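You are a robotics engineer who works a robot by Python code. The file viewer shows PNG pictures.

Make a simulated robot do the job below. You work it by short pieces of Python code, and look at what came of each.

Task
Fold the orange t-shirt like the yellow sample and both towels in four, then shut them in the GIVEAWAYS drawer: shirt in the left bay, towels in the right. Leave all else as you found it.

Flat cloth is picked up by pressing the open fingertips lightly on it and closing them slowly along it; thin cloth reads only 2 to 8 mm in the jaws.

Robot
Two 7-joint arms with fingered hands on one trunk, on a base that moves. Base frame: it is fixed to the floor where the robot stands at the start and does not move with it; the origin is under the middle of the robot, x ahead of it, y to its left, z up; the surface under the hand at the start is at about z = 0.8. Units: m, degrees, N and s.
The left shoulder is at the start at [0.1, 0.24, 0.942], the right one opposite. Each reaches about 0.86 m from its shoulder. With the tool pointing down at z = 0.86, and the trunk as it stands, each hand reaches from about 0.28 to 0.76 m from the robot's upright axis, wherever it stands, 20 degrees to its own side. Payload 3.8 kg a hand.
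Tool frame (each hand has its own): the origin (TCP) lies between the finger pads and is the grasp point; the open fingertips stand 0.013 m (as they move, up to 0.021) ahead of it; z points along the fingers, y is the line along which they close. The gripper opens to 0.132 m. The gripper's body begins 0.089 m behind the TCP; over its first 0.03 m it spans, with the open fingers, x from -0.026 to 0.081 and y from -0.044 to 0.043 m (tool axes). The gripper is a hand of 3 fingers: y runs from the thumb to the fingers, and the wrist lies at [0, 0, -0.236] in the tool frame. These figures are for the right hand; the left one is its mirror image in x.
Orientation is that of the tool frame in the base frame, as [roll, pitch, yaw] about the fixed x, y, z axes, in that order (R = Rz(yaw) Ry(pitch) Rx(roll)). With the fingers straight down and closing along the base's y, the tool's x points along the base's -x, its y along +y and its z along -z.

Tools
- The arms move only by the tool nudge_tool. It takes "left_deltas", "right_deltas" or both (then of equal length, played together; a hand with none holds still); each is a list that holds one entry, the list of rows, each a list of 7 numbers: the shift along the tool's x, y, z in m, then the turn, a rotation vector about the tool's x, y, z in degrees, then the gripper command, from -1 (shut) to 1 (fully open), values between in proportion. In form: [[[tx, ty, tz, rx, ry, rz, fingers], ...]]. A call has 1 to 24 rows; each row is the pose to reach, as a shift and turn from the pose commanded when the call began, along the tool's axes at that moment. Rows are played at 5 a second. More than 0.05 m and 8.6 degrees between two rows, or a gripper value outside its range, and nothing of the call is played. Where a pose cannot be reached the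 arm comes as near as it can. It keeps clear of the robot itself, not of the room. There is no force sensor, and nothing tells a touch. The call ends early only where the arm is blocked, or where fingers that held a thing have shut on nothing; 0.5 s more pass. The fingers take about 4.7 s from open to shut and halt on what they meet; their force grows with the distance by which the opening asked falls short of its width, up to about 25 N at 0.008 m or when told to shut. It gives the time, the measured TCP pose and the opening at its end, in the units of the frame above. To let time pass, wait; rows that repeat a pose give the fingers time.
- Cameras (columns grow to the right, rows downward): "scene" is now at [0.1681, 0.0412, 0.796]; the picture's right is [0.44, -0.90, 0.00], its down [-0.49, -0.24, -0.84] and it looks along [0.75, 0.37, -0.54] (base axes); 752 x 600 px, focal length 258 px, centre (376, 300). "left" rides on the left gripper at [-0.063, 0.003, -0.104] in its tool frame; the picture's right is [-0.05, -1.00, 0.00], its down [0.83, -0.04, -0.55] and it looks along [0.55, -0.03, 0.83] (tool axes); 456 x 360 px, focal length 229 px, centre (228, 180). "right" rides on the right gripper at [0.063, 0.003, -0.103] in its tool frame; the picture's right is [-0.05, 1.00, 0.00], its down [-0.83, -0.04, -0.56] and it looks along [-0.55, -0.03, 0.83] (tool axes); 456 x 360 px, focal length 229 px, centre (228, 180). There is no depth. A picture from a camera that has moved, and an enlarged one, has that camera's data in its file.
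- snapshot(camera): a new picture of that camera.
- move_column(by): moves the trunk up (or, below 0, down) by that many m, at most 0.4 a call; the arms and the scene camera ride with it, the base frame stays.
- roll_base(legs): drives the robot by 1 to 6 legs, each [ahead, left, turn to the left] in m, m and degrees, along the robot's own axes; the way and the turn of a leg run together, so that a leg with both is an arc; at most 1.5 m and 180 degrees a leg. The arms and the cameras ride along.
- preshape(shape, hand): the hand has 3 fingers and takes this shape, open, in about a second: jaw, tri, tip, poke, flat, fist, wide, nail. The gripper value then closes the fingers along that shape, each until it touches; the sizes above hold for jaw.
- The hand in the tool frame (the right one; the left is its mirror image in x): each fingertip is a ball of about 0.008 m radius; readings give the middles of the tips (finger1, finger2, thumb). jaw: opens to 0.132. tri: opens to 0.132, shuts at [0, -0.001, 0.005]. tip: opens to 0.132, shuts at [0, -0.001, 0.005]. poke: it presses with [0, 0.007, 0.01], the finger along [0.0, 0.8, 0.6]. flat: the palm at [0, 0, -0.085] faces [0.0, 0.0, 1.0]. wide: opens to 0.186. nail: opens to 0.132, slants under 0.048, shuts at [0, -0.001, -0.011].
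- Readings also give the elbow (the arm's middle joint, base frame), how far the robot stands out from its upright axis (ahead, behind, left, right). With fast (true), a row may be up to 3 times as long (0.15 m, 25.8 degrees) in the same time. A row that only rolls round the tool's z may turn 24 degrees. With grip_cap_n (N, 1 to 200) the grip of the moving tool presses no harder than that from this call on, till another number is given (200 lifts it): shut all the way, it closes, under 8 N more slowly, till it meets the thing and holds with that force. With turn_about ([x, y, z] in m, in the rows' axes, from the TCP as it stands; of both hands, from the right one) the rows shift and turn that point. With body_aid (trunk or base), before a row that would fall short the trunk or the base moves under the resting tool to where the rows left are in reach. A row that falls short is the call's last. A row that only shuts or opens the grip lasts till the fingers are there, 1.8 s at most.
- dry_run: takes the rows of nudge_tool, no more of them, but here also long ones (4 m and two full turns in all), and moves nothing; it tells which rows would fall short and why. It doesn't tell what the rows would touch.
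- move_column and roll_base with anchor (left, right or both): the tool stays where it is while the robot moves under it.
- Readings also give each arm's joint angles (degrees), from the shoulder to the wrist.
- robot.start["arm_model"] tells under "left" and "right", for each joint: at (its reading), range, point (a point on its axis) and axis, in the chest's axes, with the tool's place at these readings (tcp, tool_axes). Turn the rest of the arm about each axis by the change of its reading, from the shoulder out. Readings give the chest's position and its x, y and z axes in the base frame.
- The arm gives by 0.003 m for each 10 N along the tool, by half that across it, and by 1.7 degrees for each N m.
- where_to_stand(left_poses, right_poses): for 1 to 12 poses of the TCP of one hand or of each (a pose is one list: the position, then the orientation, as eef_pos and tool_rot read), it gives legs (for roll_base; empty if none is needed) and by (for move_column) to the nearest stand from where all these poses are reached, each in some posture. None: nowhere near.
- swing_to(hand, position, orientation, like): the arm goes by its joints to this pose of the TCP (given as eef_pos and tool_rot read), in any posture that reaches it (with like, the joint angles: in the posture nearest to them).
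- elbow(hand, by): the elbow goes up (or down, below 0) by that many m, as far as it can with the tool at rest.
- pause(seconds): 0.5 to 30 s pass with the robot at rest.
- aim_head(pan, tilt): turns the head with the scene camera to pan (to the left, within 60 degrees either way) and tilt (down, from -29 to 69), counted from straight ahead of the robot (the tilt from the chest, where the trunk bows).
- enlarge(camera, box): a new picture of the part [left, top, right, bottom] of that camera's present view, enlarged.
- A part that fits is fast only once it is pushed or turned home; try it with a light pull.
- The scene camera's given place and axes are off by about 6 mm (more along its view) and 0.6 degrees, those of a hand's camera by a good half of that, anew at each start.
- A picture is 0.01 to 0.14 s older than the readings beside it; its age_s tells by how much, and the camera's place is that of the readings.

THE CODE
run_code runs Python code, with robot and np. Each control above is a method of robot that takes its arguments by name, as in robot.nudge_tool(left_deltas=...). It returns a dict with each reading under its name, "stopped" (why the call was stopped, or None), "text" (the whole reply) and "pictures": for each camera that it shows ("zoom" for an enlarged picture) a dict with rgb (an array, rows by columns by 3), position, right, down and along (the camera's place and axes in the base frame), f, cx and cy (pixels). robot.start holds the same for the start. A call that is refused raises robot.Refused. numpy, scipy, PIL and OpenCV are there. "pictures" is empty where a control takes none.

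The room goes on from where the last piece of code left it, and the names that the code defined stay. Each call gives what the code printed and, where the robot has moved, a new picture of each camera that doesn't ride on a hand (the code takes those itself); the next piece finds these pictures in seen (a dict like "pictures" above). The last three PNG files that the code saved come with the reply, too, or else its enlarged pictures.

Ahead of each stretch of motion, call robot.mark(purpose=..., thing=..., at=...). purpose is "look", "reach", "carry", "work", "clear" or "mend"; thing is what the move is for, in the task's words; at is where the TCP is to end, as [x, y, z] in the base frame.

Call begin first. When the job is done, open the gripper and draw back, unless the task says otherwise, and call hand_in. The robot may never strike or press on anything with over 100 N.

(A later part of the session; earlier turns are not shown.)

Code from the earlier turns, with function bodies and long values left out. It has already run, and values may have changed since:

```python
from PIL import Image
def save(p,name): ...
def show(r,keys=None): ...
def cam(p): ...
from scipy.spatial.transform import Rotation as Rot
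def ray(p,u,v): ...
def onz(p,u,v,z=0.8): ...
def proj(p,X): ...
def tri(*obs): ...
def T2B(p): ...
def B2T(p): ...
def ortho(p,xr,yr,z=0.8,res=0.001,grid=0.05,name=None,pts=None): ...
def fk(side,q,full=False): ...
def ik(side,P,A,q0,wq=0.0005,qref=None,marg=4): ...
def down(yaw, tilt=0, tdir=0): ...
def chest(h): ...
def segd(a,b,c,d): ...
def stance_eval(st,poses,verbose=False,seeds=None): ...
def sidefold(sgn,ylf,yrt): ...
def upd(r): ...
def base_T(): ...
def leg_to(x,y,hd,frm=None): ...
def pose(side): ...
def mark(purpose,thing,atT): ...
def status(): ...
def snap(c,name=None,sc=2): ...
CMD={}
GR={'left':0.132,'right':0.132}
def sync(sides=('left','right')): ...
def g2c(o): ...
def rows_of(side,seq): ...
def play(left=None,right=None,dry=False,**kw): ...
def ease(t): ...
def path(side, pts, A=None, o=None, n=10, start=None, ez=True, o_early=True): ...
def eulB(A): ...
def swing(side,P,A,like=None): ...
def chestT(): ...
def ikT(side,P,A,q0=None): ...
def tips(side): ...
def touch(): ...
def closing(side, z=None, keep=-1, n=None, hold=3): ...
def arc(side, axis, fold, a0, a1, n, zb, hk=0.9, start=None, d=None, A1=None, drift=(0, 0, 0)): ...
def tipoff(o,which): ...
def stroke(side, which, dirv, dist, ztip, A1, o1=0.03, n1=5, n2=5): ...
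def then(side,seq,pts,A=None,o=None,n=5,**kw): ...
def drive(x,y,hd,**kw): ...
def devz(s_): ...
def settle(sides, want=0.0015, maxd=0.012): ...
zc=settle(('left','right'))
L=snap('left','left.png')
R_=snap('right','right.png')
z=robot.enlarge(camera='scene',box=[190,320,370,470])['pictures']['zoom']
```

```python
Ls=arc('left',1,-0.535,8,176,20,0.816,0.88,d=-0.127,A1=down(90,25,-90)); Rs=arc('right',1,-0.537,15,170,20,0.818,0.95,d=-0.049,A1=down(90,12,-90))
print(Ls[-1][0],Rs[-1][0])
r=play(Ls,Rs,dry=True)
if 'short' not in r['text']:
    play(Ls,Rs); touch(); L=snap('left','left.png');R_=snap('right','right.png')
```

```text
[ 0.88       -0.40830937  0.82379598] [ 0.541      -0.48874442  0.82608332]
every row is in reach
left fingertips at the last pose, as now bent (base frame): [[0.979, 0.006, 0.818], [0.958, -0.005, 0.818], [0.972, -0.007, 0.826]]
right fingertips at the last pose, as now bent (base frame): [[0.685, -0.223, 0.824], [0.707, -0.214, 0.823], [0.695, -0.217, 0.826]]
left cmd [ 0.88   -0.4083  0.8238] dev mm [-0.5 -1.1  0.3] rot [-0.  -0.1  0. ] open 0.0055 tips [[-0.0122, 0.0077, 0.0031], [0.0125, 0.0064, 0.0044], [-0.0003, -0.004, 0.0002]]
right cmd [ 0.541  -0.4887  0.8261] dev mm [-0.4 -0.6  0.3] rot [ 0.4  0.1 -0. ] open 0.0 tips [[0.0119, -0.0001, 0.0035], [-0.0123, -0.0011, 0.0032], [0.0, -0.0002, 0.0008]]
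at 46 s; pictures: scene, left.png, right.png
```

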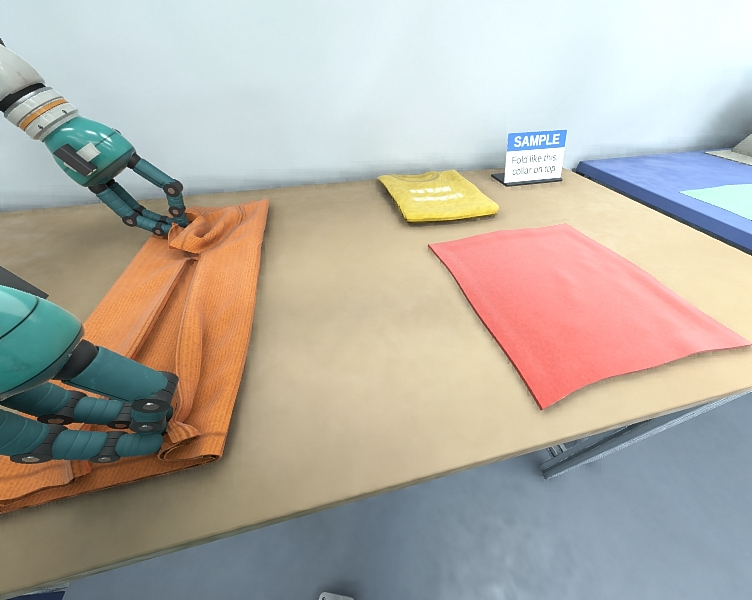

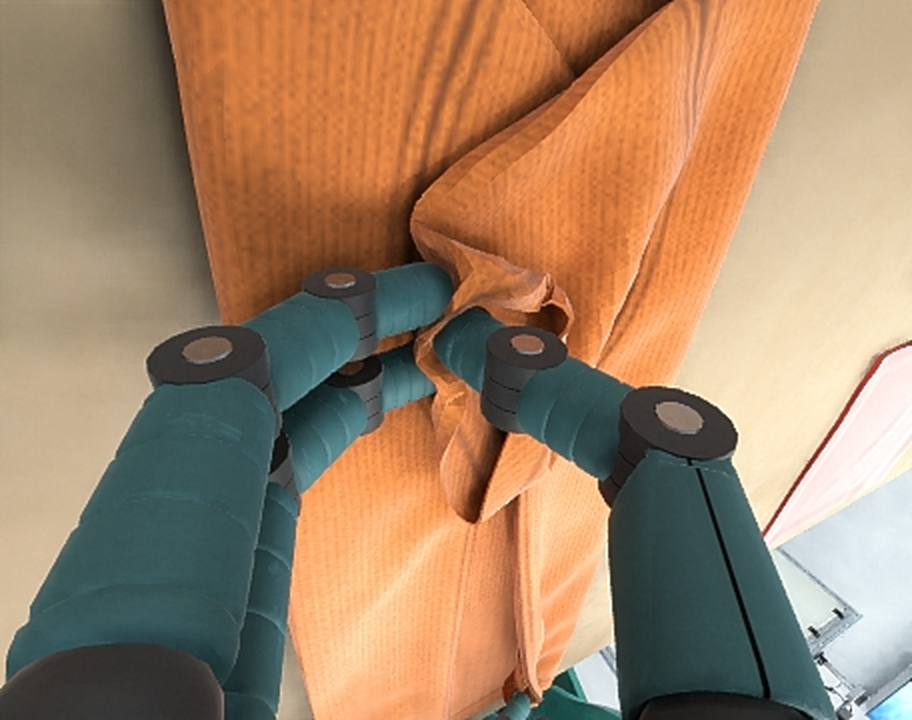

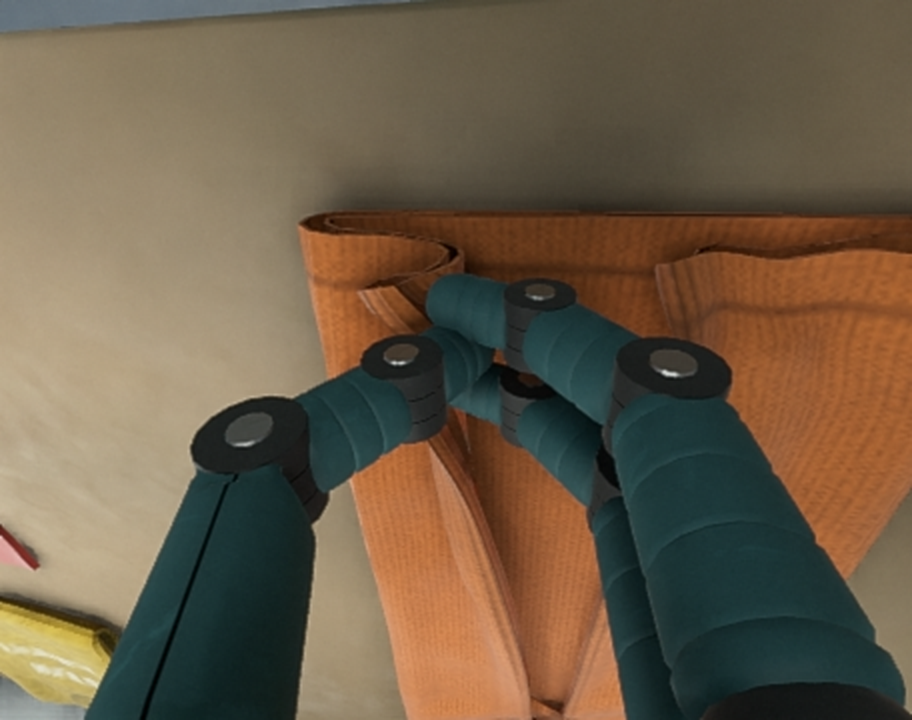

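```python
S=seen['scene']
for uv in [(223,456),(243,375),(257,290),(269,199)]: print('S',np.round(B2T(onz(S,*uv,0.806)),4))
for uv in [(164,0),(218,310),(820,0),(690,370)]: print('L fold',np.round(B2T(onz(L,uv[0]/2,uv[1]/2,0.802)),4))
for uv in [(299,225),(403,715),(850,575)]: print('R fold',np.round(B2T(onz(R_,uv[0]/2,uv[1]/2,0.806)),4))
```

```text
S [ 0.5096 -0.5359  0.806 ]
S [ 0.581  -0.5419  0.806 ]
S [ 0.7083 -0.5434  0.806 ]
S [ 0.9995 -0.5404  0.806 ]
L fold [ 0.9479 -0.3586  0.802 ]
L fold [ 0.8872 -0.3541  0.802 ]
L fold [ 0.9618 -0.5383  0.802 ]
L fold [ 0.8204 -0.5482  0.802 ]
R fold [ 0.517  -0.5396  0.806 ]
R fold [ 0.8786 -0.5526  0.806 ]
R fold [ 0.643  -0.3534  0.806 ]
at 46 s; pictures: none, as the robot has not moved
```

```python
mark('clear','orange t-shirt',[0.86,-0.34,0.9])
Ls=stroke('left',-1,[0,1,0],0.045,0.818,down(90,5,90)); Rs=stroke('right',-1,[0,1,0],0.035,0.818,down(90,8,90))
Ls=then('left',Ls,[Ls[-1][0]+[-0.02,0.015,0.08]],o=0.045,n=4); Rs=then('right',Rs,[Rs[-1][0]+[0,-0.01,0.08]],o=0.045,n=4)
r=play(Ls,Rs,dry=True)
if 'short' not in r['text']:
    play(Ls,Rs); status(); L=snap('left','left.png');R_=snap('right','right.png')
```

```text
every row is in reach
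left fingertips at the last pose, as now bent (base frame): [[0.93, 0.066, 0.903], [0.908, 0.056, 0.902], [0.924, 0.05, 0.905]]
right fingertips at the last pose, as now bent (base frame): [[0.669, -0.188, 0.903], [0.691, -0.179, 0.903], [0.68, -0.184, 0.906]]
t 49.7 stopped None base [  0.244  -0.575 -24.6  ] chest z 1.1826
  left [ 0.8603 -0.3355  0.9051] y [-0.    1.    0.09] z [-0.    0.09 -1.  ] open 0.0437 q [58.9, 79.5, -55.0, 84.7, -94.0, 86.4, -46.6]
  right [ 0.541  -0.451   0.9067] y [0.   0.99 0.14] z [ 0.    0.14 -0.99] open 0.0449 q [92.0, -6.8, -72.9, 86.3, 78.5, -84.6, -5.0]
at 50 s; pictures: scene, left.png, right.png
```

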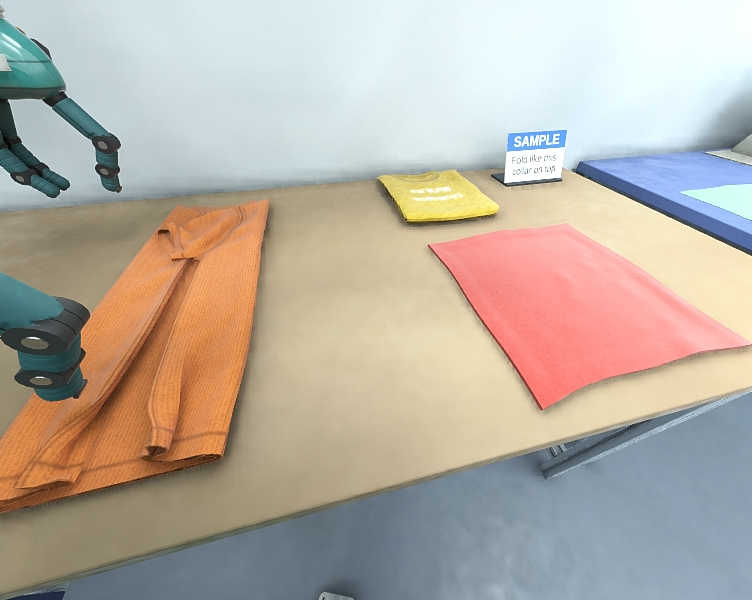

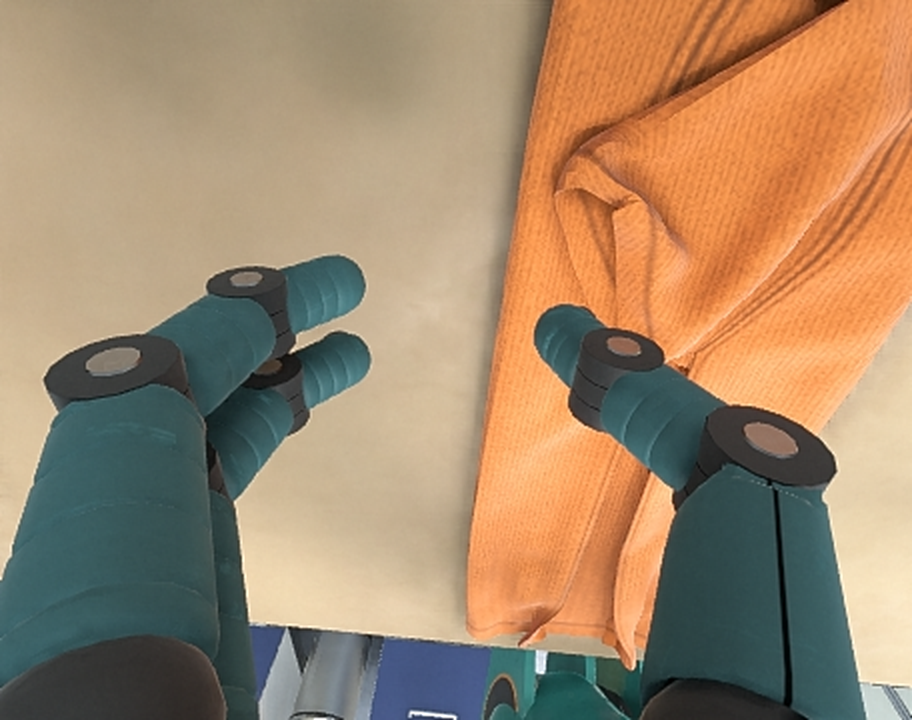

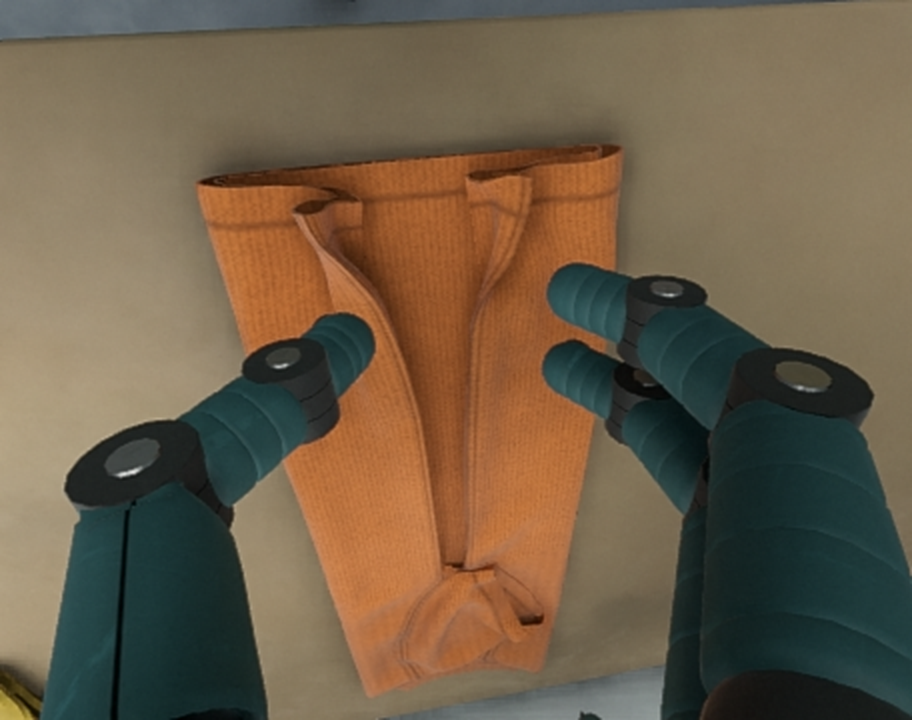

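```python
ortho(R_,(0.45,1.05),(-0.7,-0.2),z=0.806,name='o1.png')
ps=[{'left':([x,-0.378,z],down(180,t,0)),'right':([x,-0.518,z],down(180,t,0))} for x,z,t in [(0.535,0.88,0),(0.535,0.812,0),(0.6,0.95,0),(0.76,1.0,15),(0.9,0.95,30),(0.97,0.84,35),(1.0,0.86,42)]]
for st in [(0.25,-0.448,0,1.18),(0.265,-0.448,0,1.18)]:
    print(st,stance_eval(st,ps,True,{'left':[60,44,-73,130,-120,94,-90],'right':[60,44,-73,130,60,-94,-80]}))
```

```text
left [ 0.54 -0.38  0.88] [ 151.    5. -143.  133. -153.    5. -168.] 0.024 5.3 elbow [ 0.47 -0.38  1.41]
right [ 0.54 -0.52  0.88] [ 68.  40. -66. 130.  73. -98. -81.] 0.0 0.0 elbow [ 0.55 -0.81  1.08]
left [ 0.54 -0.38  0.81] [ 139.    0. -143.  129. -153.   15. -168.] 0.028 6.3 elbow [ 0.51 -0.39  1.35]
right [ 0.54 -0.52  0.81] [ 63.  39. -73. 125.  63. -93. -85.] 0.0 0.0 elbow [ 0.54 -0.82  1.05]
left [ 0.6  -0.38  0.95] [ 162.    8. -143.  134. -152.    3. -168.] 0.059 13.9 elbow [ 0.42 -0.37  1.45]
right [ 0.6  -0.52  0.95] [  77.   42.  -58.  119.   84. -101.  -90.] 0.0 0.0 elbow [ 0.57 -0.81  1.13]
left [ 0.76 -0.38  1.  ] [ 143.   28. -143.  121. -160.   21. -168.] 0.075 32.7 elbow [ 0.51 -0.24  1.43]
right [ 0.76 -0.52  1.  ] [  86.   41.  -60.   97.   73.  -95. -109.] 0.0 0.0 elbow [ 0.58 -0.79  1.18]
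left [ 0.9  -0.38  0.95] [ 126.   26. -143.   94. -160.   22. -168.] 0.05 39.8 elbow [ 0.57 -0.24  1.34]
right [ 0.9  -0.52  0.95] [  85.   33.  -67.   73.   57.  -75. -120.] 0.0 0.0 elbow [ 0.59 -0.75  1.15]
left [ 0.97 -0.38  0.84] [ 107.   18. -143.   67. -160.   16. -168.] 0.038 43.1 elbow [ 0.6  -0.24  1.22]
right [ 0.97 -0.52  0.84] [  81.   17.  -71.   40.   52.  -52. -131.] 0.0 0.0 elbow [ 0.59 -0.67  1.1 ]
left [ 1.   -0.38  0.86] [ 107.   17. -143.   63. -160.   19. -168.] 0.038 43.8 elbow [ 0.6  -0.25  1.22]
right [ 1.   -0.52  0.86] [  82.   15.  -72.   35.   48.  -46. -129.] 0.0 0.0 elbow [ 0.59 -0.66  1.1 ]
(0.25, -0.448, 0, 1.18) (np.float64(0.213), [np.float64(0.13), np.float64(0.12), np.float64(0.12), np.float64(0.09), np.float64(0.11), np.float64(0.12), np.float64(0.12)])
left [ 0.54 -0.38  0.88] [ 151.    5. -143.  134. -154.    4. -168.] 0.017 3.6 elbow [ 0.48 -0.37  1.41]
right [ 0.54 -0.52  0.88] [ 68.  40. -66. 132.  72. -99. -78.] 0.0 0.0 elbow [ 0.57 -0.81  1.08]
left [ 0.54 -0.38  0.81] [ 139.    0. -143.  130. -153.   14. -168.] 0.021 4.6 elbow [ 0.52 -0.39  1.35]
right [ 0.54 -0.52  0.81] [ 62.  39. -74. 127.  62. -93. -82.] 0.0 0.0 elbow [ 0.55 -0.82  1.05]
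left [ 0.6  -0.38  0.95] [ 163.    8. -143.  134. -152.    1. -168.] 0.052 12.1 elbow [ 0.43 -0.37  1.46]
right [ 0.6  -0.52  0.95] [  77.   42.  -58.  122.   84. -101.  -87.] 0.0 0.0 elbow [ 0.58 -0.81  1.13]
left [ 0.76 -0.38  1.  ] [ 145.   27. -143.  124. -160.   23. -168.] 0.076 30.9 elbow [ 0.52 -0.25  1.43]
right [ 0.76 -0.52  1.  ] [  86.   42.  -60.  101.   74.  -96. -107.] 0.0 0.0 elbow [ 0.6  -0.79  1.18]
left [ 0.9  -0.38  0.95] [ 127.   25. -143.   98. -160.   25. -168.] 0.051 38.7 elbow [ 0.58 -0.24  1.34]
right [ 0.9  -0.52  0.95] [  85.   35.  -67.   78.   56.  -76. -118.] 0.0 0.0 elbow [ 0.61 -0.76  1.15]
left [ 0.97 -0.38  0.84] [ 109.   19. -143.   72. -160.   19. -168.] 0.039 42.2 elbow [ 0.61 -0.25  1.23]
right [ 0.97 -0.52  0.84] [  79.   21.  -72.   49.   49.  -55. -125.] 0.0 0.0 elbow [ 0.6  -0.69  1.1 ]
left [ 1.   -0.38  0.86] [ 108.   18. -143.   68. -160.   22. -168.] 0.038 42.8 elbow [ 0.61 -0.25  1.23]
right [ 1.   -0.52  0.86] [  81.   20.  -72.   45.   44.  -50. -123.] 0.0 0.0 elbow [ 0.6  -0.69  1.1 ]
(0.265, -0.448, 0, 1.18) (np.float64(0.209), [np.float64(0.13), np.float64(0.13), np.float64(0.12), np.float64(0.1), np.float64(0.11), np.float64(0.12), np.float64(0.12)])
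at 50 s; pictures: o1.png
```

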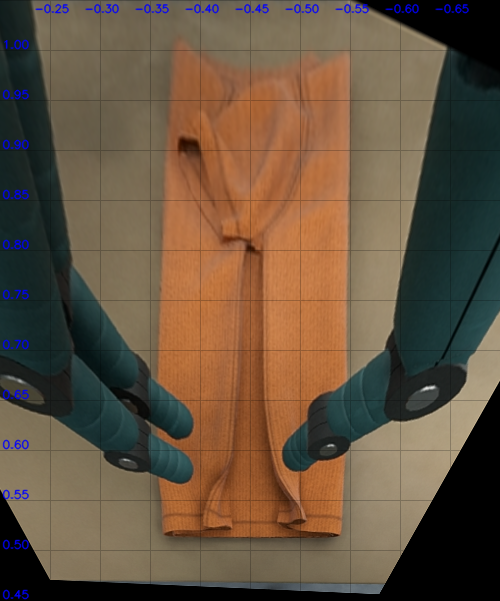

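```python
def rel(P,A,goal):
    # the pose that, riding along with the base, becomes (P,A) at the stand 'goal'
    b=base_T(); Rg=Rot.from_euler('z',goal[2],degrees=True).as_matrix(); Rb=Rot.from_euler('z',b[2],degrees=True).as_matrix()
    M=Rb@Rg.T; return M@(np.array(P)-[goal[0],goal[1],0])+[b[0],b[1],0], M@A
goal=(0.255,-0.45,0)
Pl,Al=rel([0.54,-0.375,0.87],down(180),goal); Pr,Ar=rel([0.54,-0.52,0.87],down(180),goal)
print(Pl,Pr)
Ls=path('left',[[0.70,-0.48,0.90],Pl],Al,0.04,15); Rs=path('right',[[0.53,-0.62,0.89],Pr],Ar,0.04,15)
r=play(Ls,Rs,dry=True)
if 'short' not in r['text']:
    mark('reach','orange t-shirt, hem',[0.54,-0.45,0.87])
    play(Ls,Rs); drive(*goal); status(); L=snap('left','left.png');R_=snap('right','right.png')
```

```text
[ 0.53400034 -0.62513896  0.87      ] [ 0.47363963 -0.7569782   0.87      ]
every row is in reach
left fingertips at the last pose, as now bent (base frame): [[0.716, -0.334, 0.865], [0.717, -0.358, 0.864], [0.778, -0.346, 0.866]]
right fingertips at the last pose, as now bent (base frame): [[0.716, -0.502, 0.864], [0.716, -0.478, 0.865], [0.779, -0.49, 0.866]]
t 55.3 stopped None base [ 0.228 -0.461  0.3  ] chest z 1.1821
  left [ 0.5121 -0.3803  0.8703] y [-1. -0.  0.] z [-0.  0. -1.] open 0.0402 q [66.0, 41.2, -66.3, 129.8, -109.3, 98.1, 97.5]
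  right [ 0.5123 -0.5258  0.8699] y [-1.   -0.    0.01] z [-0.01 -0.   -1.  ] open 0.039 q [82.2, 43.5, -82.7, 128.9, 76.4, -82.1, -77.0]
at 55 s; pictures: scene, left.png, right.png
```

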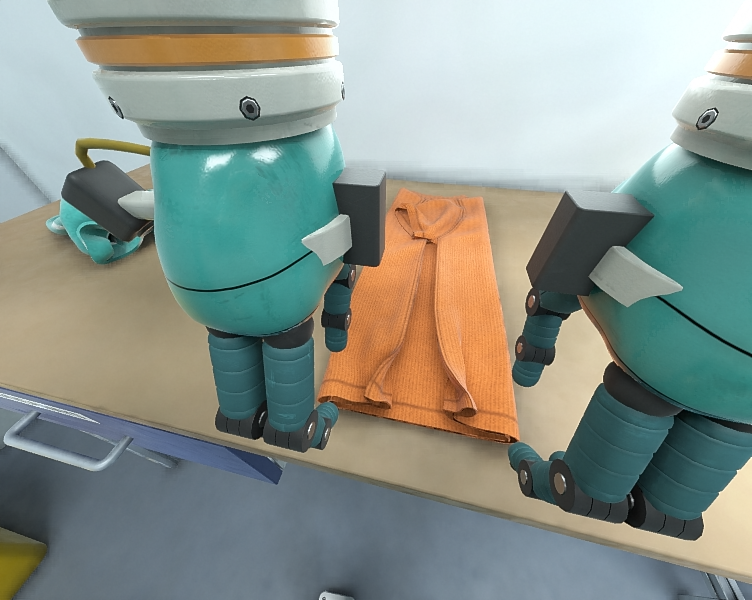

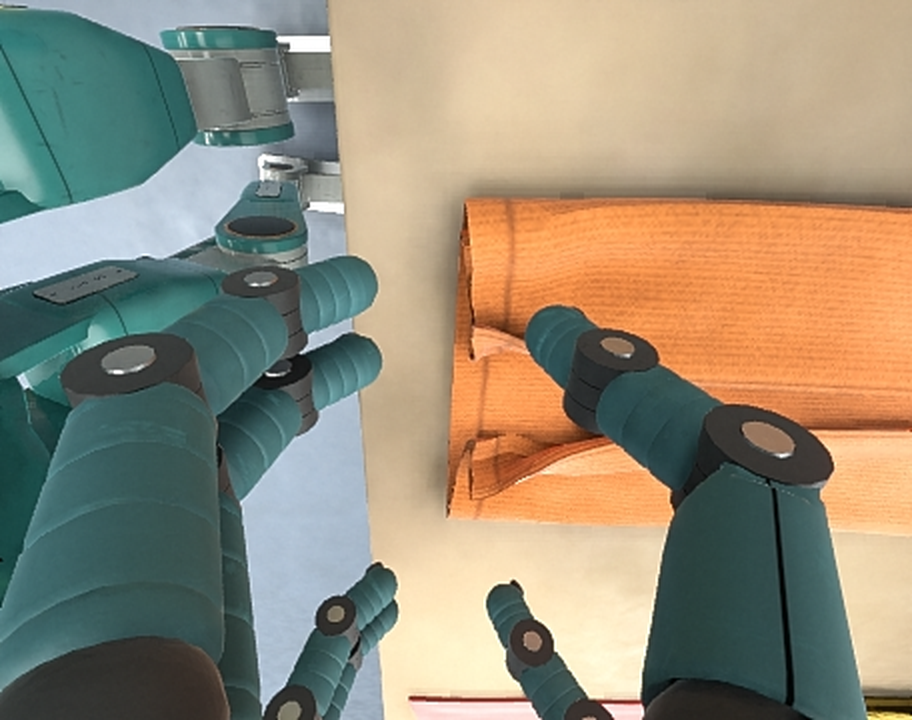

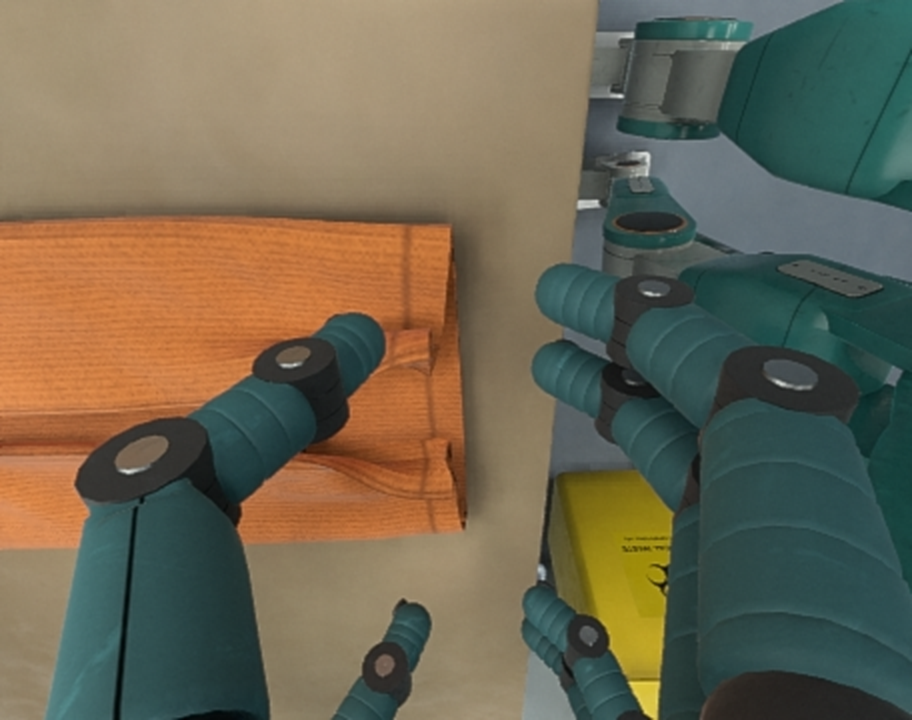

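```python
def leg_to(x,y,hd,frm=None):
    b=base_T() if frm is None else np.array(frm,float); a=np.radians(b[2]); d=np.array([x-b[0],y-b[1]])
    v=np.array([d@[np.cos(a),np.sin(a)],d@[-np.sin(a),np.cos(a)]]); th=np.radians(hd-b[2])
    if abs(th)>1e-3:
        V=np.array([[np.sin(th),-(1-np.cos(th))],[1-np.cos(th),np.sin(th)]])/th; v=np.linalg.solve(V,v)
    return [float(v[0]),float(v[1]),float(hd-b[2])]
for uv in [(466,200),(447,518),(460,300),(900,208)]: print('L',np.round(B2T(onz(L,uv[0]/2,uv[1]/2,0.803)),4))
for uv in [(452,225),(466,530),(458,330),(10,222)]: print('R',np.round(B2T(onz(R_,uv[0]/2,uv[1]/2,0.807)),4))
S=seen['scene']
for uv in [(518,442),(401,190),(483,197)]: print('S',np.round(B2T(onz(S,*uv,0.806)),4))
drive(0.262,-0.452,0.2); status()
```

```text
L [ 0.514  -0.3604  0.803 ]
L [ 0.5141 -0.5407  0.803 ]
L [ 0.514  -0.4006  0.803 ]
L [ 0.6731 -0.3552  0.803 ]
R [ 0.5133 -0.5375  0.807 ]
R [ 0.5151 -0.3601  0.807 ]
R [ 0.5132 -0.4934  0.807 ]
R [ 0.6724 -0.547   0.807 ]
S [ 0.5119 -0.5412  0.806 ]
S [ 1.0029 -0.3733  0.806 ]
S [ 1.0031 -0.5501  0.806 ]
t 56.8 stopped None base [ 0.264 -0.453  0.1  ] chest z 1.1822
  left [ 0.5455 -0.3725  0.8706] y [-1.  0. -0.] z [ 0.  0. -1.] open 0.0402 q [66.0, 41.2, -66.3, 129.8, -109.3, 98.0, 97.5]
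  right [ 0.5456 -0.518   0.8703] y [-1.   -0.    0.01] z [-0.01 -0.   -1.  ] open 0.039 q [82.2, 43.5, -82.7, 128.9, 76.4, -82.1, -77.0]
at 57 s; pictures: scene
```

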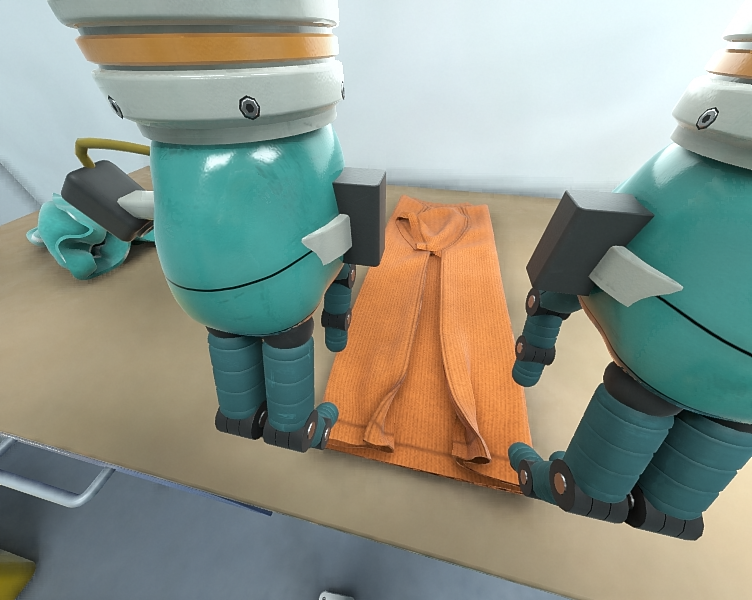

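```python
def closing(side,z=None,keep=-1,n=None,hold=3,share=1.0):
    # the 'keep' tip (-1 thumb, +1 fingers) stays put in plan; the sweeping tip keeps its height
    P,A=CMD[side]; o0=GR[side]; n=n or max(2,int(o0/0.005)); out=[]; z=P[2] if z is None else z
    for i in range(1,n+1):
        o=o0*(1-i/n); d=A[:,1]*keep*(o0-max(o,0.004))/2
        Q=P+d*share; Q[2]=z-d[2]
        out.append((Q,A,o))
    return out+[out[-1]]*hold
play(path('left',[[0.532,-0.384,0.811]],down(180,4,0),n=6),path('right',[[0.532,-0.516,0.813]],down(180,4,0),n=6)); touch()
zc=settle(('left','right')); print(zc); touch()
L=snap('left');R_=snap('right')
Image.fromarray(np.hstack([L['rgb'],R_['rgb']])).save('z1.png')
play(closing('left',zc['left']),closing('right',zc['right'])); touch()
L=snap('left','left.png');R_=snap('right','right.png')
```

```text
left cmd [ 0.532 -0.384  0.811] dev mm [ 0.4 -0.3  0.9] rot [ 0.1  0.1 -0.2] open 0.0406 tips [[-0.0118, 0.0277, 0.0056], [0.0118, 0.027, 0.0049], [-0.0001, -0.0297, 0.0038]]
right cmd [ 0.532 -0.516  0.813] dev mm [ 0.3 -0.2  1.2] rot [-0.2  0.1  0.1] open 0.0394 tips [[0.0122, 0.0272, 0.005], [-0.012, 0.0261, 0.0047], [-0.0004, -0.0284, 0.0043]]
{'left': np.float64(0.81), 'right': np.float64(0.8124)}
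left cmd [ 0.532 -0.384  0.808] dev mm [ 0.5 -0.4  3.5] rot [ 0.2  0.3 -0.3] open 0.0386 tips [[-0.0118, 0.0277, 0.0056], [0.0118, 0.027, 0.0049], [-0.0005, -0.0283, 0.0047]]
right cmd [ 0.532 -0.516  0.81 ] dev mm [0.3 0.2 3.9] rot [-0.2  0.3  0.2] open 0.0394 tips [[0.0122, 0.0272, 0.005], [-0.0123, 0.0265, 0.005], [0.0002, -0.0289, 0.0041]]
left cmd [ 0.55   -0.384   0.8087] dev mm [0.7 0.3 1.1] rot [ 0.1  0.1 -0.2] open 0.0097 tips [[-0.012, 0.0092, 0.0029], [0.0119, 0.0089, 0.0036], [0.0007, -0.0064, -0.0001]]
right cmd [ 0.55   -0.516   0.8111] dev mm [1.  0.3 0.9] rot [-0.2 -0.   0.1] open 0.0094 tips [[0.0116, 0.0103, 0.004], [-0.0113, 0.0091, 0.0035], [0.0007, -0.0053, -0.0004]]
at 64 s; pictures: scene, z1.png, left.png, right.png
```

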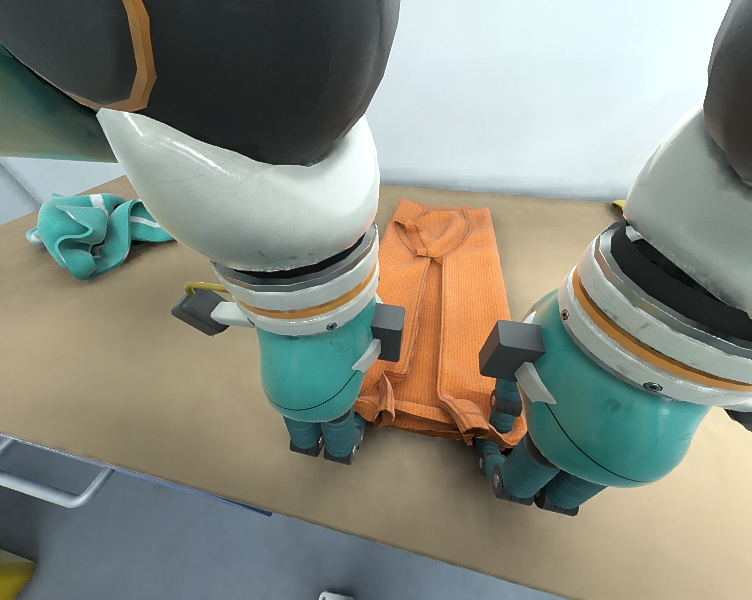

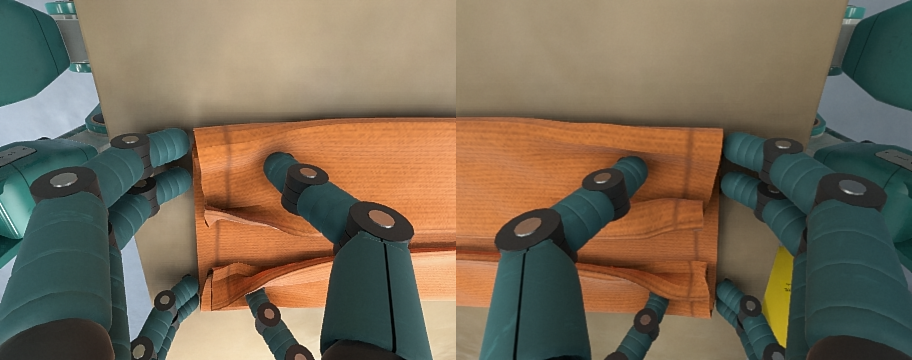

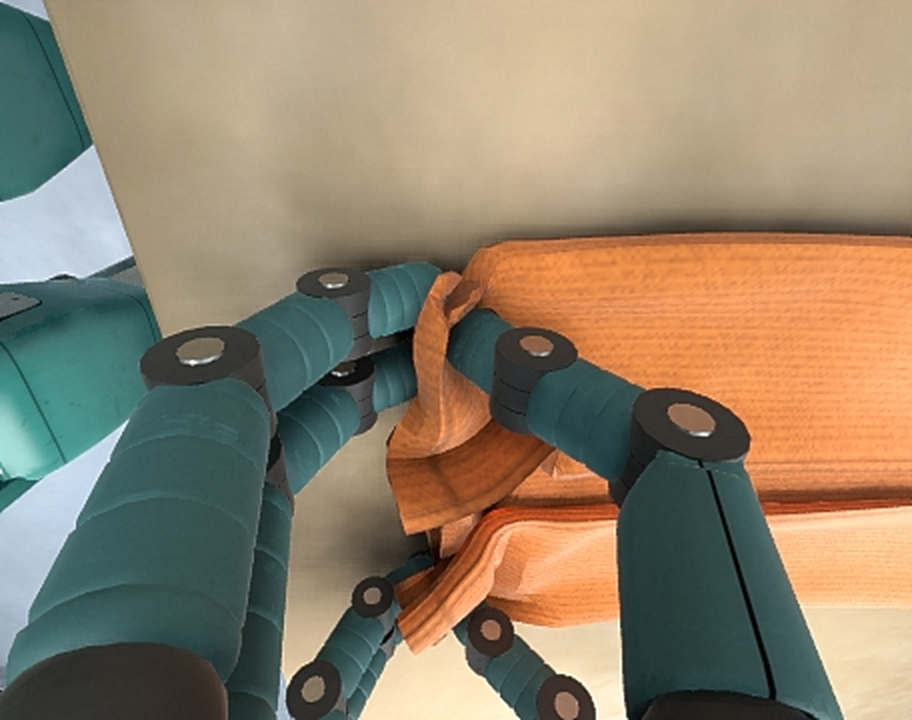

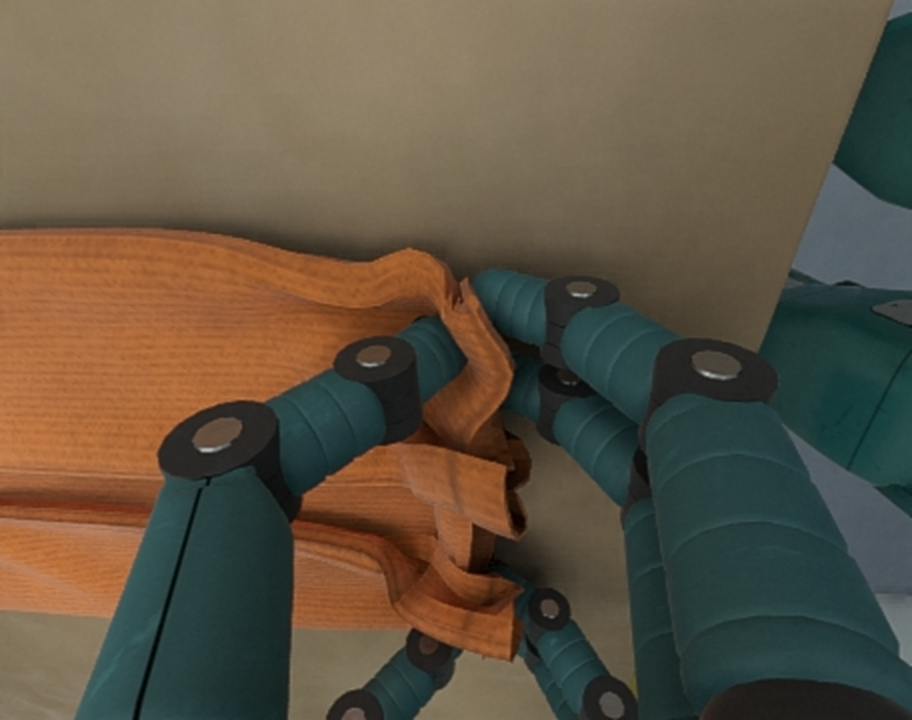

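```python
def halffold(side,fold,d,zb,hk,a1,n,tilt0,tilt1,yaw,dy=0):
    P0,A0=CMD[side]; out=[]
    for i in range(1,n+1):
        t=ease(i/n); a=np.radians(a1*t); P=P0.copy(); P[0]=fold+d*np.cos(a); P[1]+=dy*t
        P[2]=P0[2]+(zb-P0[2])*t+hk*abs(d)*np.sin(a)
        k=np.clip((P[0]-0.62)/(fold-d-0.62),0,1)
        out.append((P,down(yaw,tilt0+(tilt1-tilt0)*k,0),0))
    return out
Ls=halffold('left',0.755,-0.205,0.83,0.78,176,24,4,34,180,-0.008); Rs=halffold('right',0.755,-0.205,0.832,0.78,176,24,4,34,180,-0.008)
print(Ls[-1][0],Rs[-1][0])
r=play(Ls,Rs,dry=True)
if 'short' not in r['text']:
    mark('work','orange t-shirt: fold in half',[0.96,-0.458,0.842])
    play(Ls,Rs); touch(); L=snap('left','left.png');R_=snap('right','right.png'); ortho(snap('scene'),(0.6,1.1),(-0.7,-0.2),z=0.81,name='o1.png')
```

```text
[ 0.95950063 -0.392       0.84115406] [ 0.95950063 -0.524       0.84315406]
every row is in reach
left fingertips at the last pose, as now bent (base frame): [[1.026, 0.053, 0.833], [1.037, 0.032, 0.832], [1.041, 0.047, 0.844]]
right fingertips at the last pose, as now bent (base frame): [[1.091, -0.088, 0.834], [1.081, -0.066, 0.834], [1.096, -0.073, 0.846]]
left cmd [ 0.9595 -0.392   0.8412] dev mm [ 1.  -0.8 -1.7] rot [ 0.   0.2 -0.1] open 0.007 tips [[-0.0123, 0.0082, 0.0043], [0.0119, 0.0089, 0.0036], [0.0006, -0.0059, 0.0007]]
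right cmd [ 0.9595 -0.524   0.8432] dev mm [ 0.3  0.3 -0.3] rot [0.1 0.3 0. ] open 0.0078 tips [[0.0119, 0.0095, 0.0039], [-0.0123, 0.0081, 0.0042], [0.0002, -0.0064, 0.0011]]
at 74 s; pictures: scene, left.png, right.png, o1.png
```

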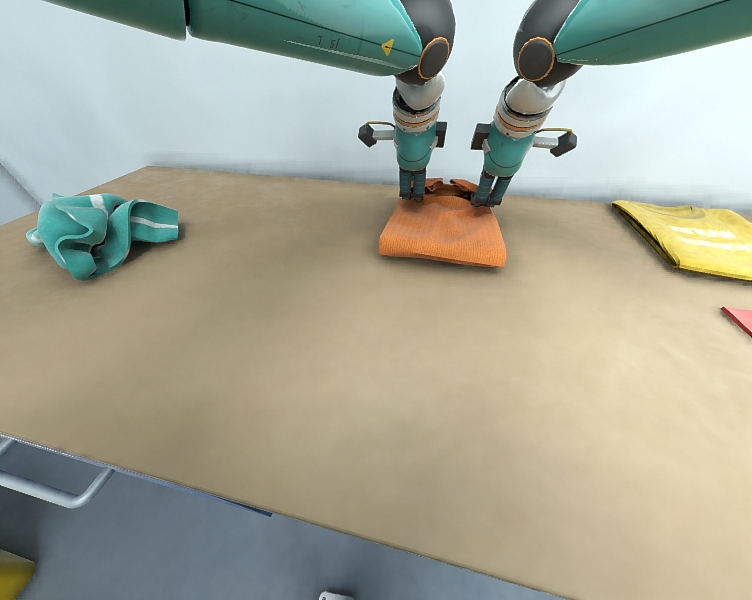

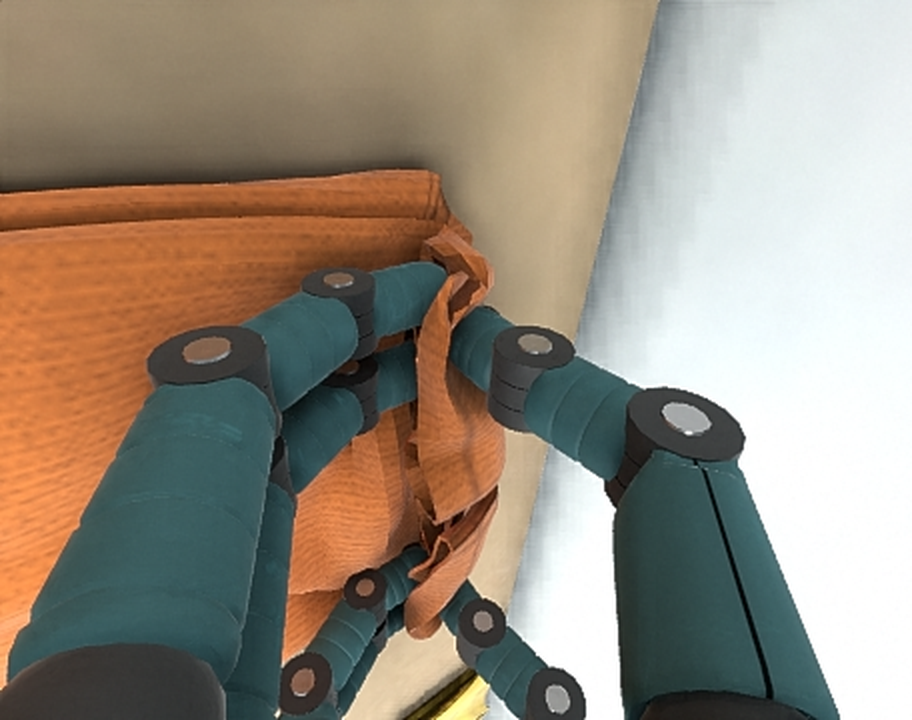

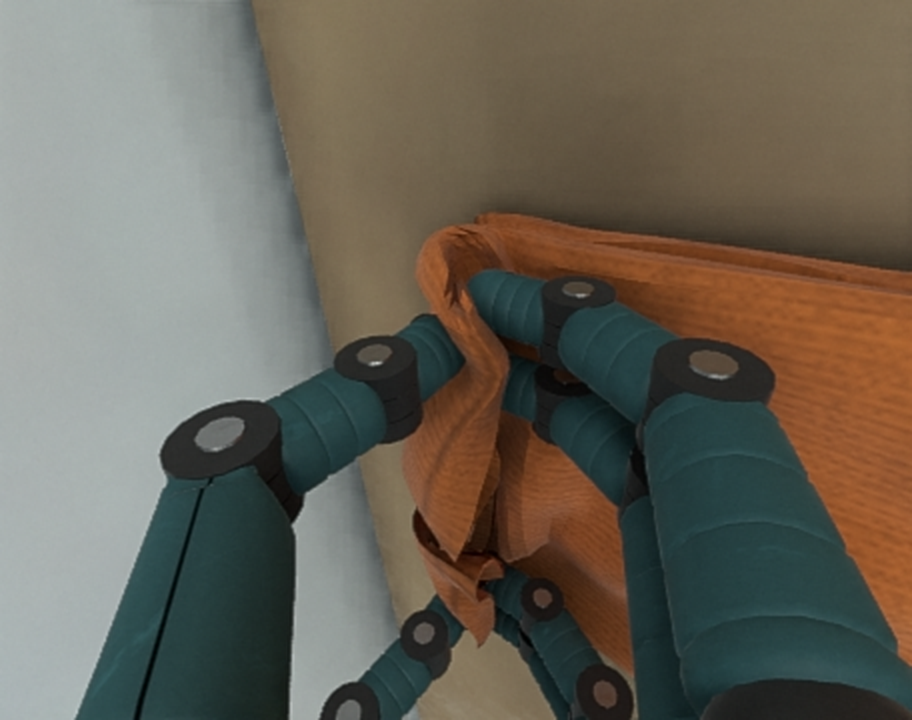

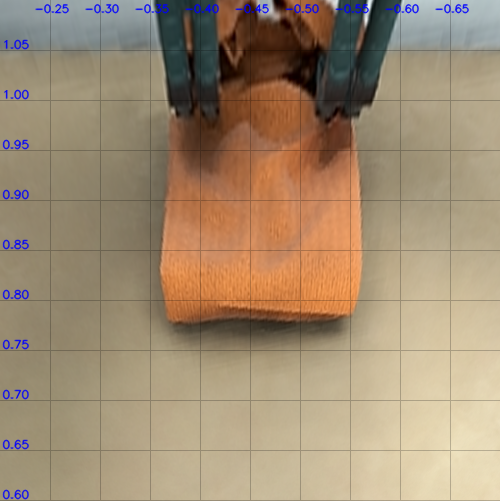

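```python
def rel_half(side,zt):
    s=stroke(side,1,[1,0,0],0.03,zt,down(180,41,0),o1=0.03,n1=4,n2=4)
    return then(side,s,[s[-1][0]+[-0.015,0,0.05],[0.86,s[-1][0][1]+(0.02 if side=='left' else -0.02),0.95]],down(180,25,0),0.045,7)
Ls=rel_half('left',0.832); Rs=rel_half('right',0.834)
r=play(Ls,Rs,dry=True)
if 'short' not in r['text']:
    mark('clear','orange t-shirt',[0.86,-0.45,0.95])
    play(Ls,Rs); status(); L=snap('left','left.png'); 
    z=robot.enlarge(camera='scene',box=[350,160,540,290])['pictures']['zoom']; save(z,'z2.png')
```

```text
every row is in reach
left fingertips at the last pose, as now bent (base frame): [[0.928, 0.03, 0.942], [0.937, 0.008, 0.942], [0.943, 0.024, 0.951]]
right fingertips at the last pose, as now bent (base frame): [[1.008, -0.148, 0.942], [0.999, -0.126, 0.943], [1.014, -0.132, 0.951]]
t 77.4 stopped None base [ 0.264 -0.453  0.1  ] chest z 1.1822
  left [ 0.8614 -0.3721  0.9485] y [-0.91 -0.   -0.42] z [ 0.42  0.   -0.91] open 0.0449 q [82.9, 37.3, -65.3, 84.1, -120.0, 81.2, 63.5]
  right [ 0.8602 -0.5437  0.9494] y [-0.91 -0.   -0.42] z [ 0.42 -0.   -0.91] open 0.0452 q [90.6, 42.6, -78.5, 86.4, 68.3, -72.3, -112.7]
at 77 s; pictures: scene, left.png, z2.png
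```

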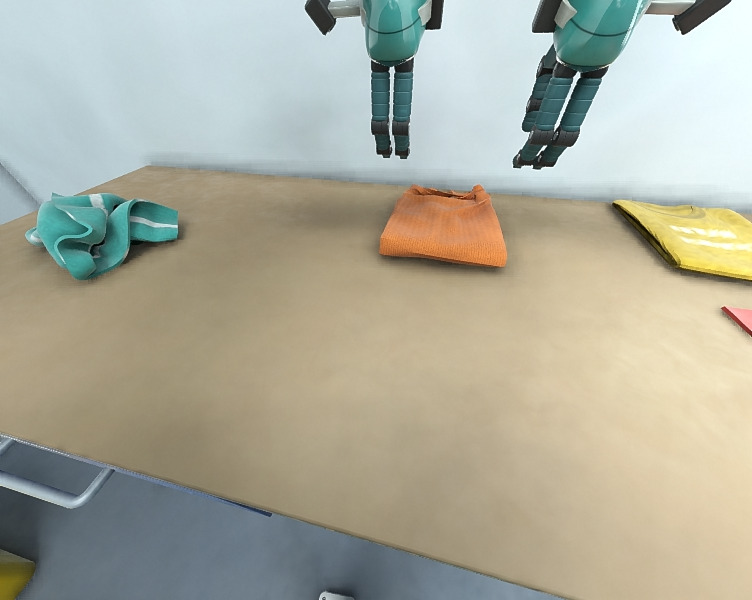

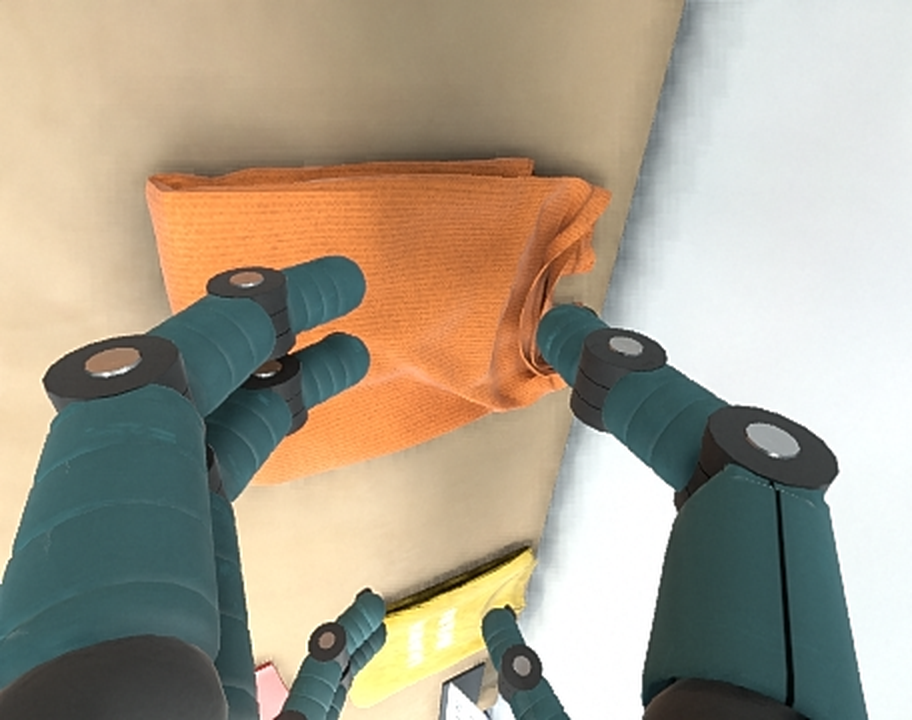

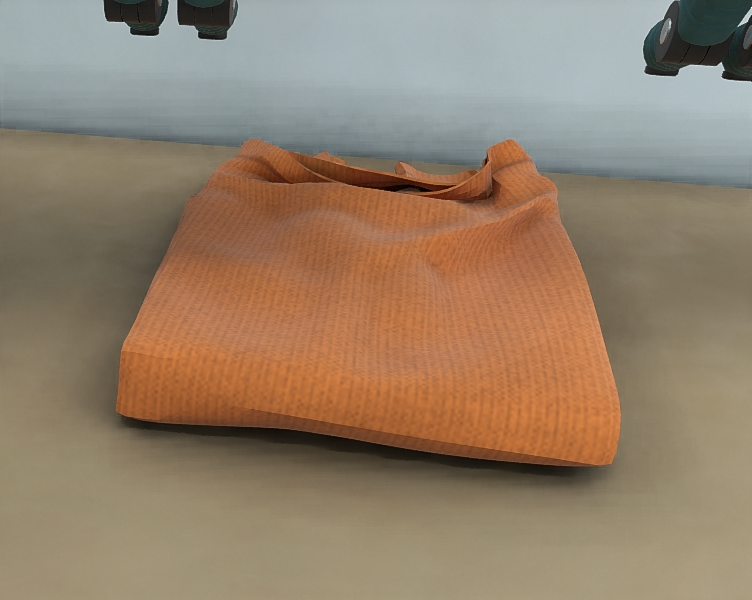

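```python
mark('reach','pink towel',[0.81,-0.95,0.95])
drive(0.215,-0.95,0); status()
S=snap('scene'); ortho(S,(0.42,0.92),(-1.2,-0.7),z=0.806,res=0.0007,name='o1.png');
```

```text
t 82.5 stopped None base [ 0.214 -0.956  0.2  ] chest z 1.1821
  left [ 0.8115 -0.874   0.949 ] y [-0.91 -0.   -0.42] z [ 0.42  0.   -0.91] open 0.0449 q [82.9, 37.2, -65.3, 84.0, -120.0, 81.2, 63.4]
  right [ 0.8113 -1.0458  0.9498] y [-0.91 -0.   -0.42] z [ 0.42 -0.   -0.91] open 0.0452 q [90.6, 42.6, -78.5, 86.3, 68.4, -72.3, -112.9]
at 83 s; pictures: scene, o1.png
```

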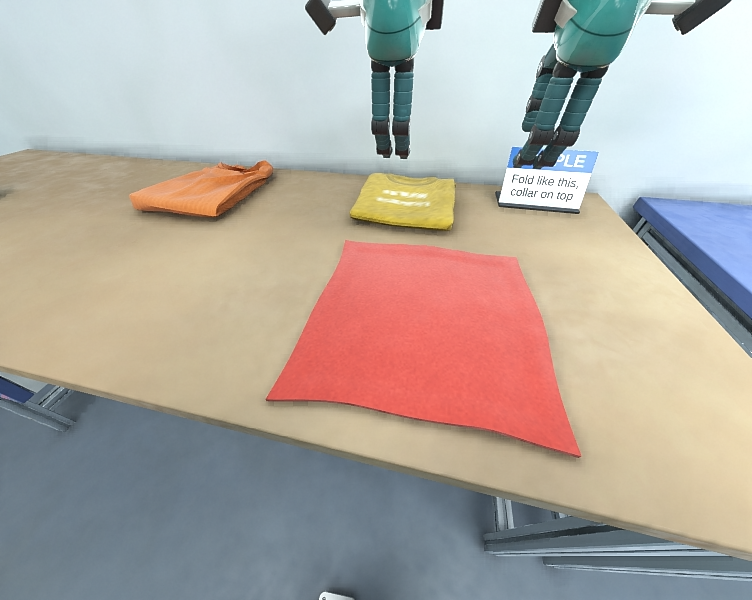

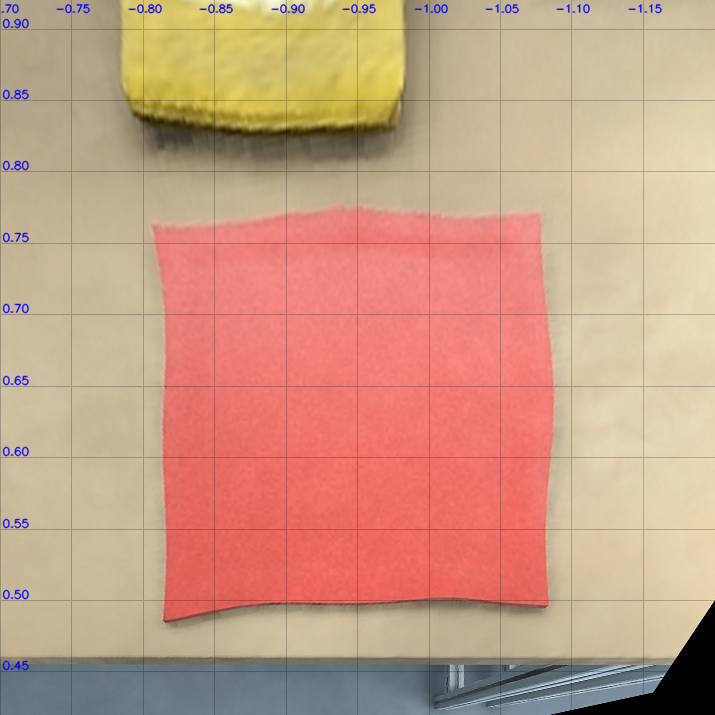

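```python
mark('reach','pink towel, near corners',[0.507,-0.95,0.84])
Ls=path('left',[[0.6,-0.845,0.905],[0.504,-0.838,0.835]],down(180,4,0),0.03,13); Rs=path('right',[[0.6,-1.055,0.905],[0.512,-1.061,0.837]],down(180,4,0),0.03,13)
r=play(Ls,Rs,dry=True)
if 'short' not in r['text']:
    play(Ls,Rs); touch(); L=snap('left','left.png');R_=snap('right','right.png')
```

```text
every row is in reach
left fingertips at the last pose, as now bent (base frame): [[0.776, -0.553, 0.828], [0.786, -0.575, 0.828], [0.838, -0.538, 0.833]]
right fingertips at the last pose, as now bent (base frame): [[0.886, -0.774, 0.83], [0.876, -0.752, 0.83], [0.937, -0.737, 0.835]]
left cmd [ 0.504 -0.838  0.835] dev mm [-0.1 -0.9 -0.7] rot [-0.1 -0.2  0. ] open 0.0289 tips [[-0.012, 0.0235, 0.0063], [0.0118, 0.0227, 0.0064], [0.0005, -0.0244, 0.0046]]
right cmd [ 0.512 -1.061  0.837] dev mm [-0.3 -0.1  0.2] rot [ 0.  -0.1  0.2] open 0.0289 tips [[0.0113, 0.0227, 0.0056], [-0.0122, 0.0239, 0.0064], [-0.0001, -0.0234, 0.004]]
at 86 s; pictures: scene, left.png, right.png
```

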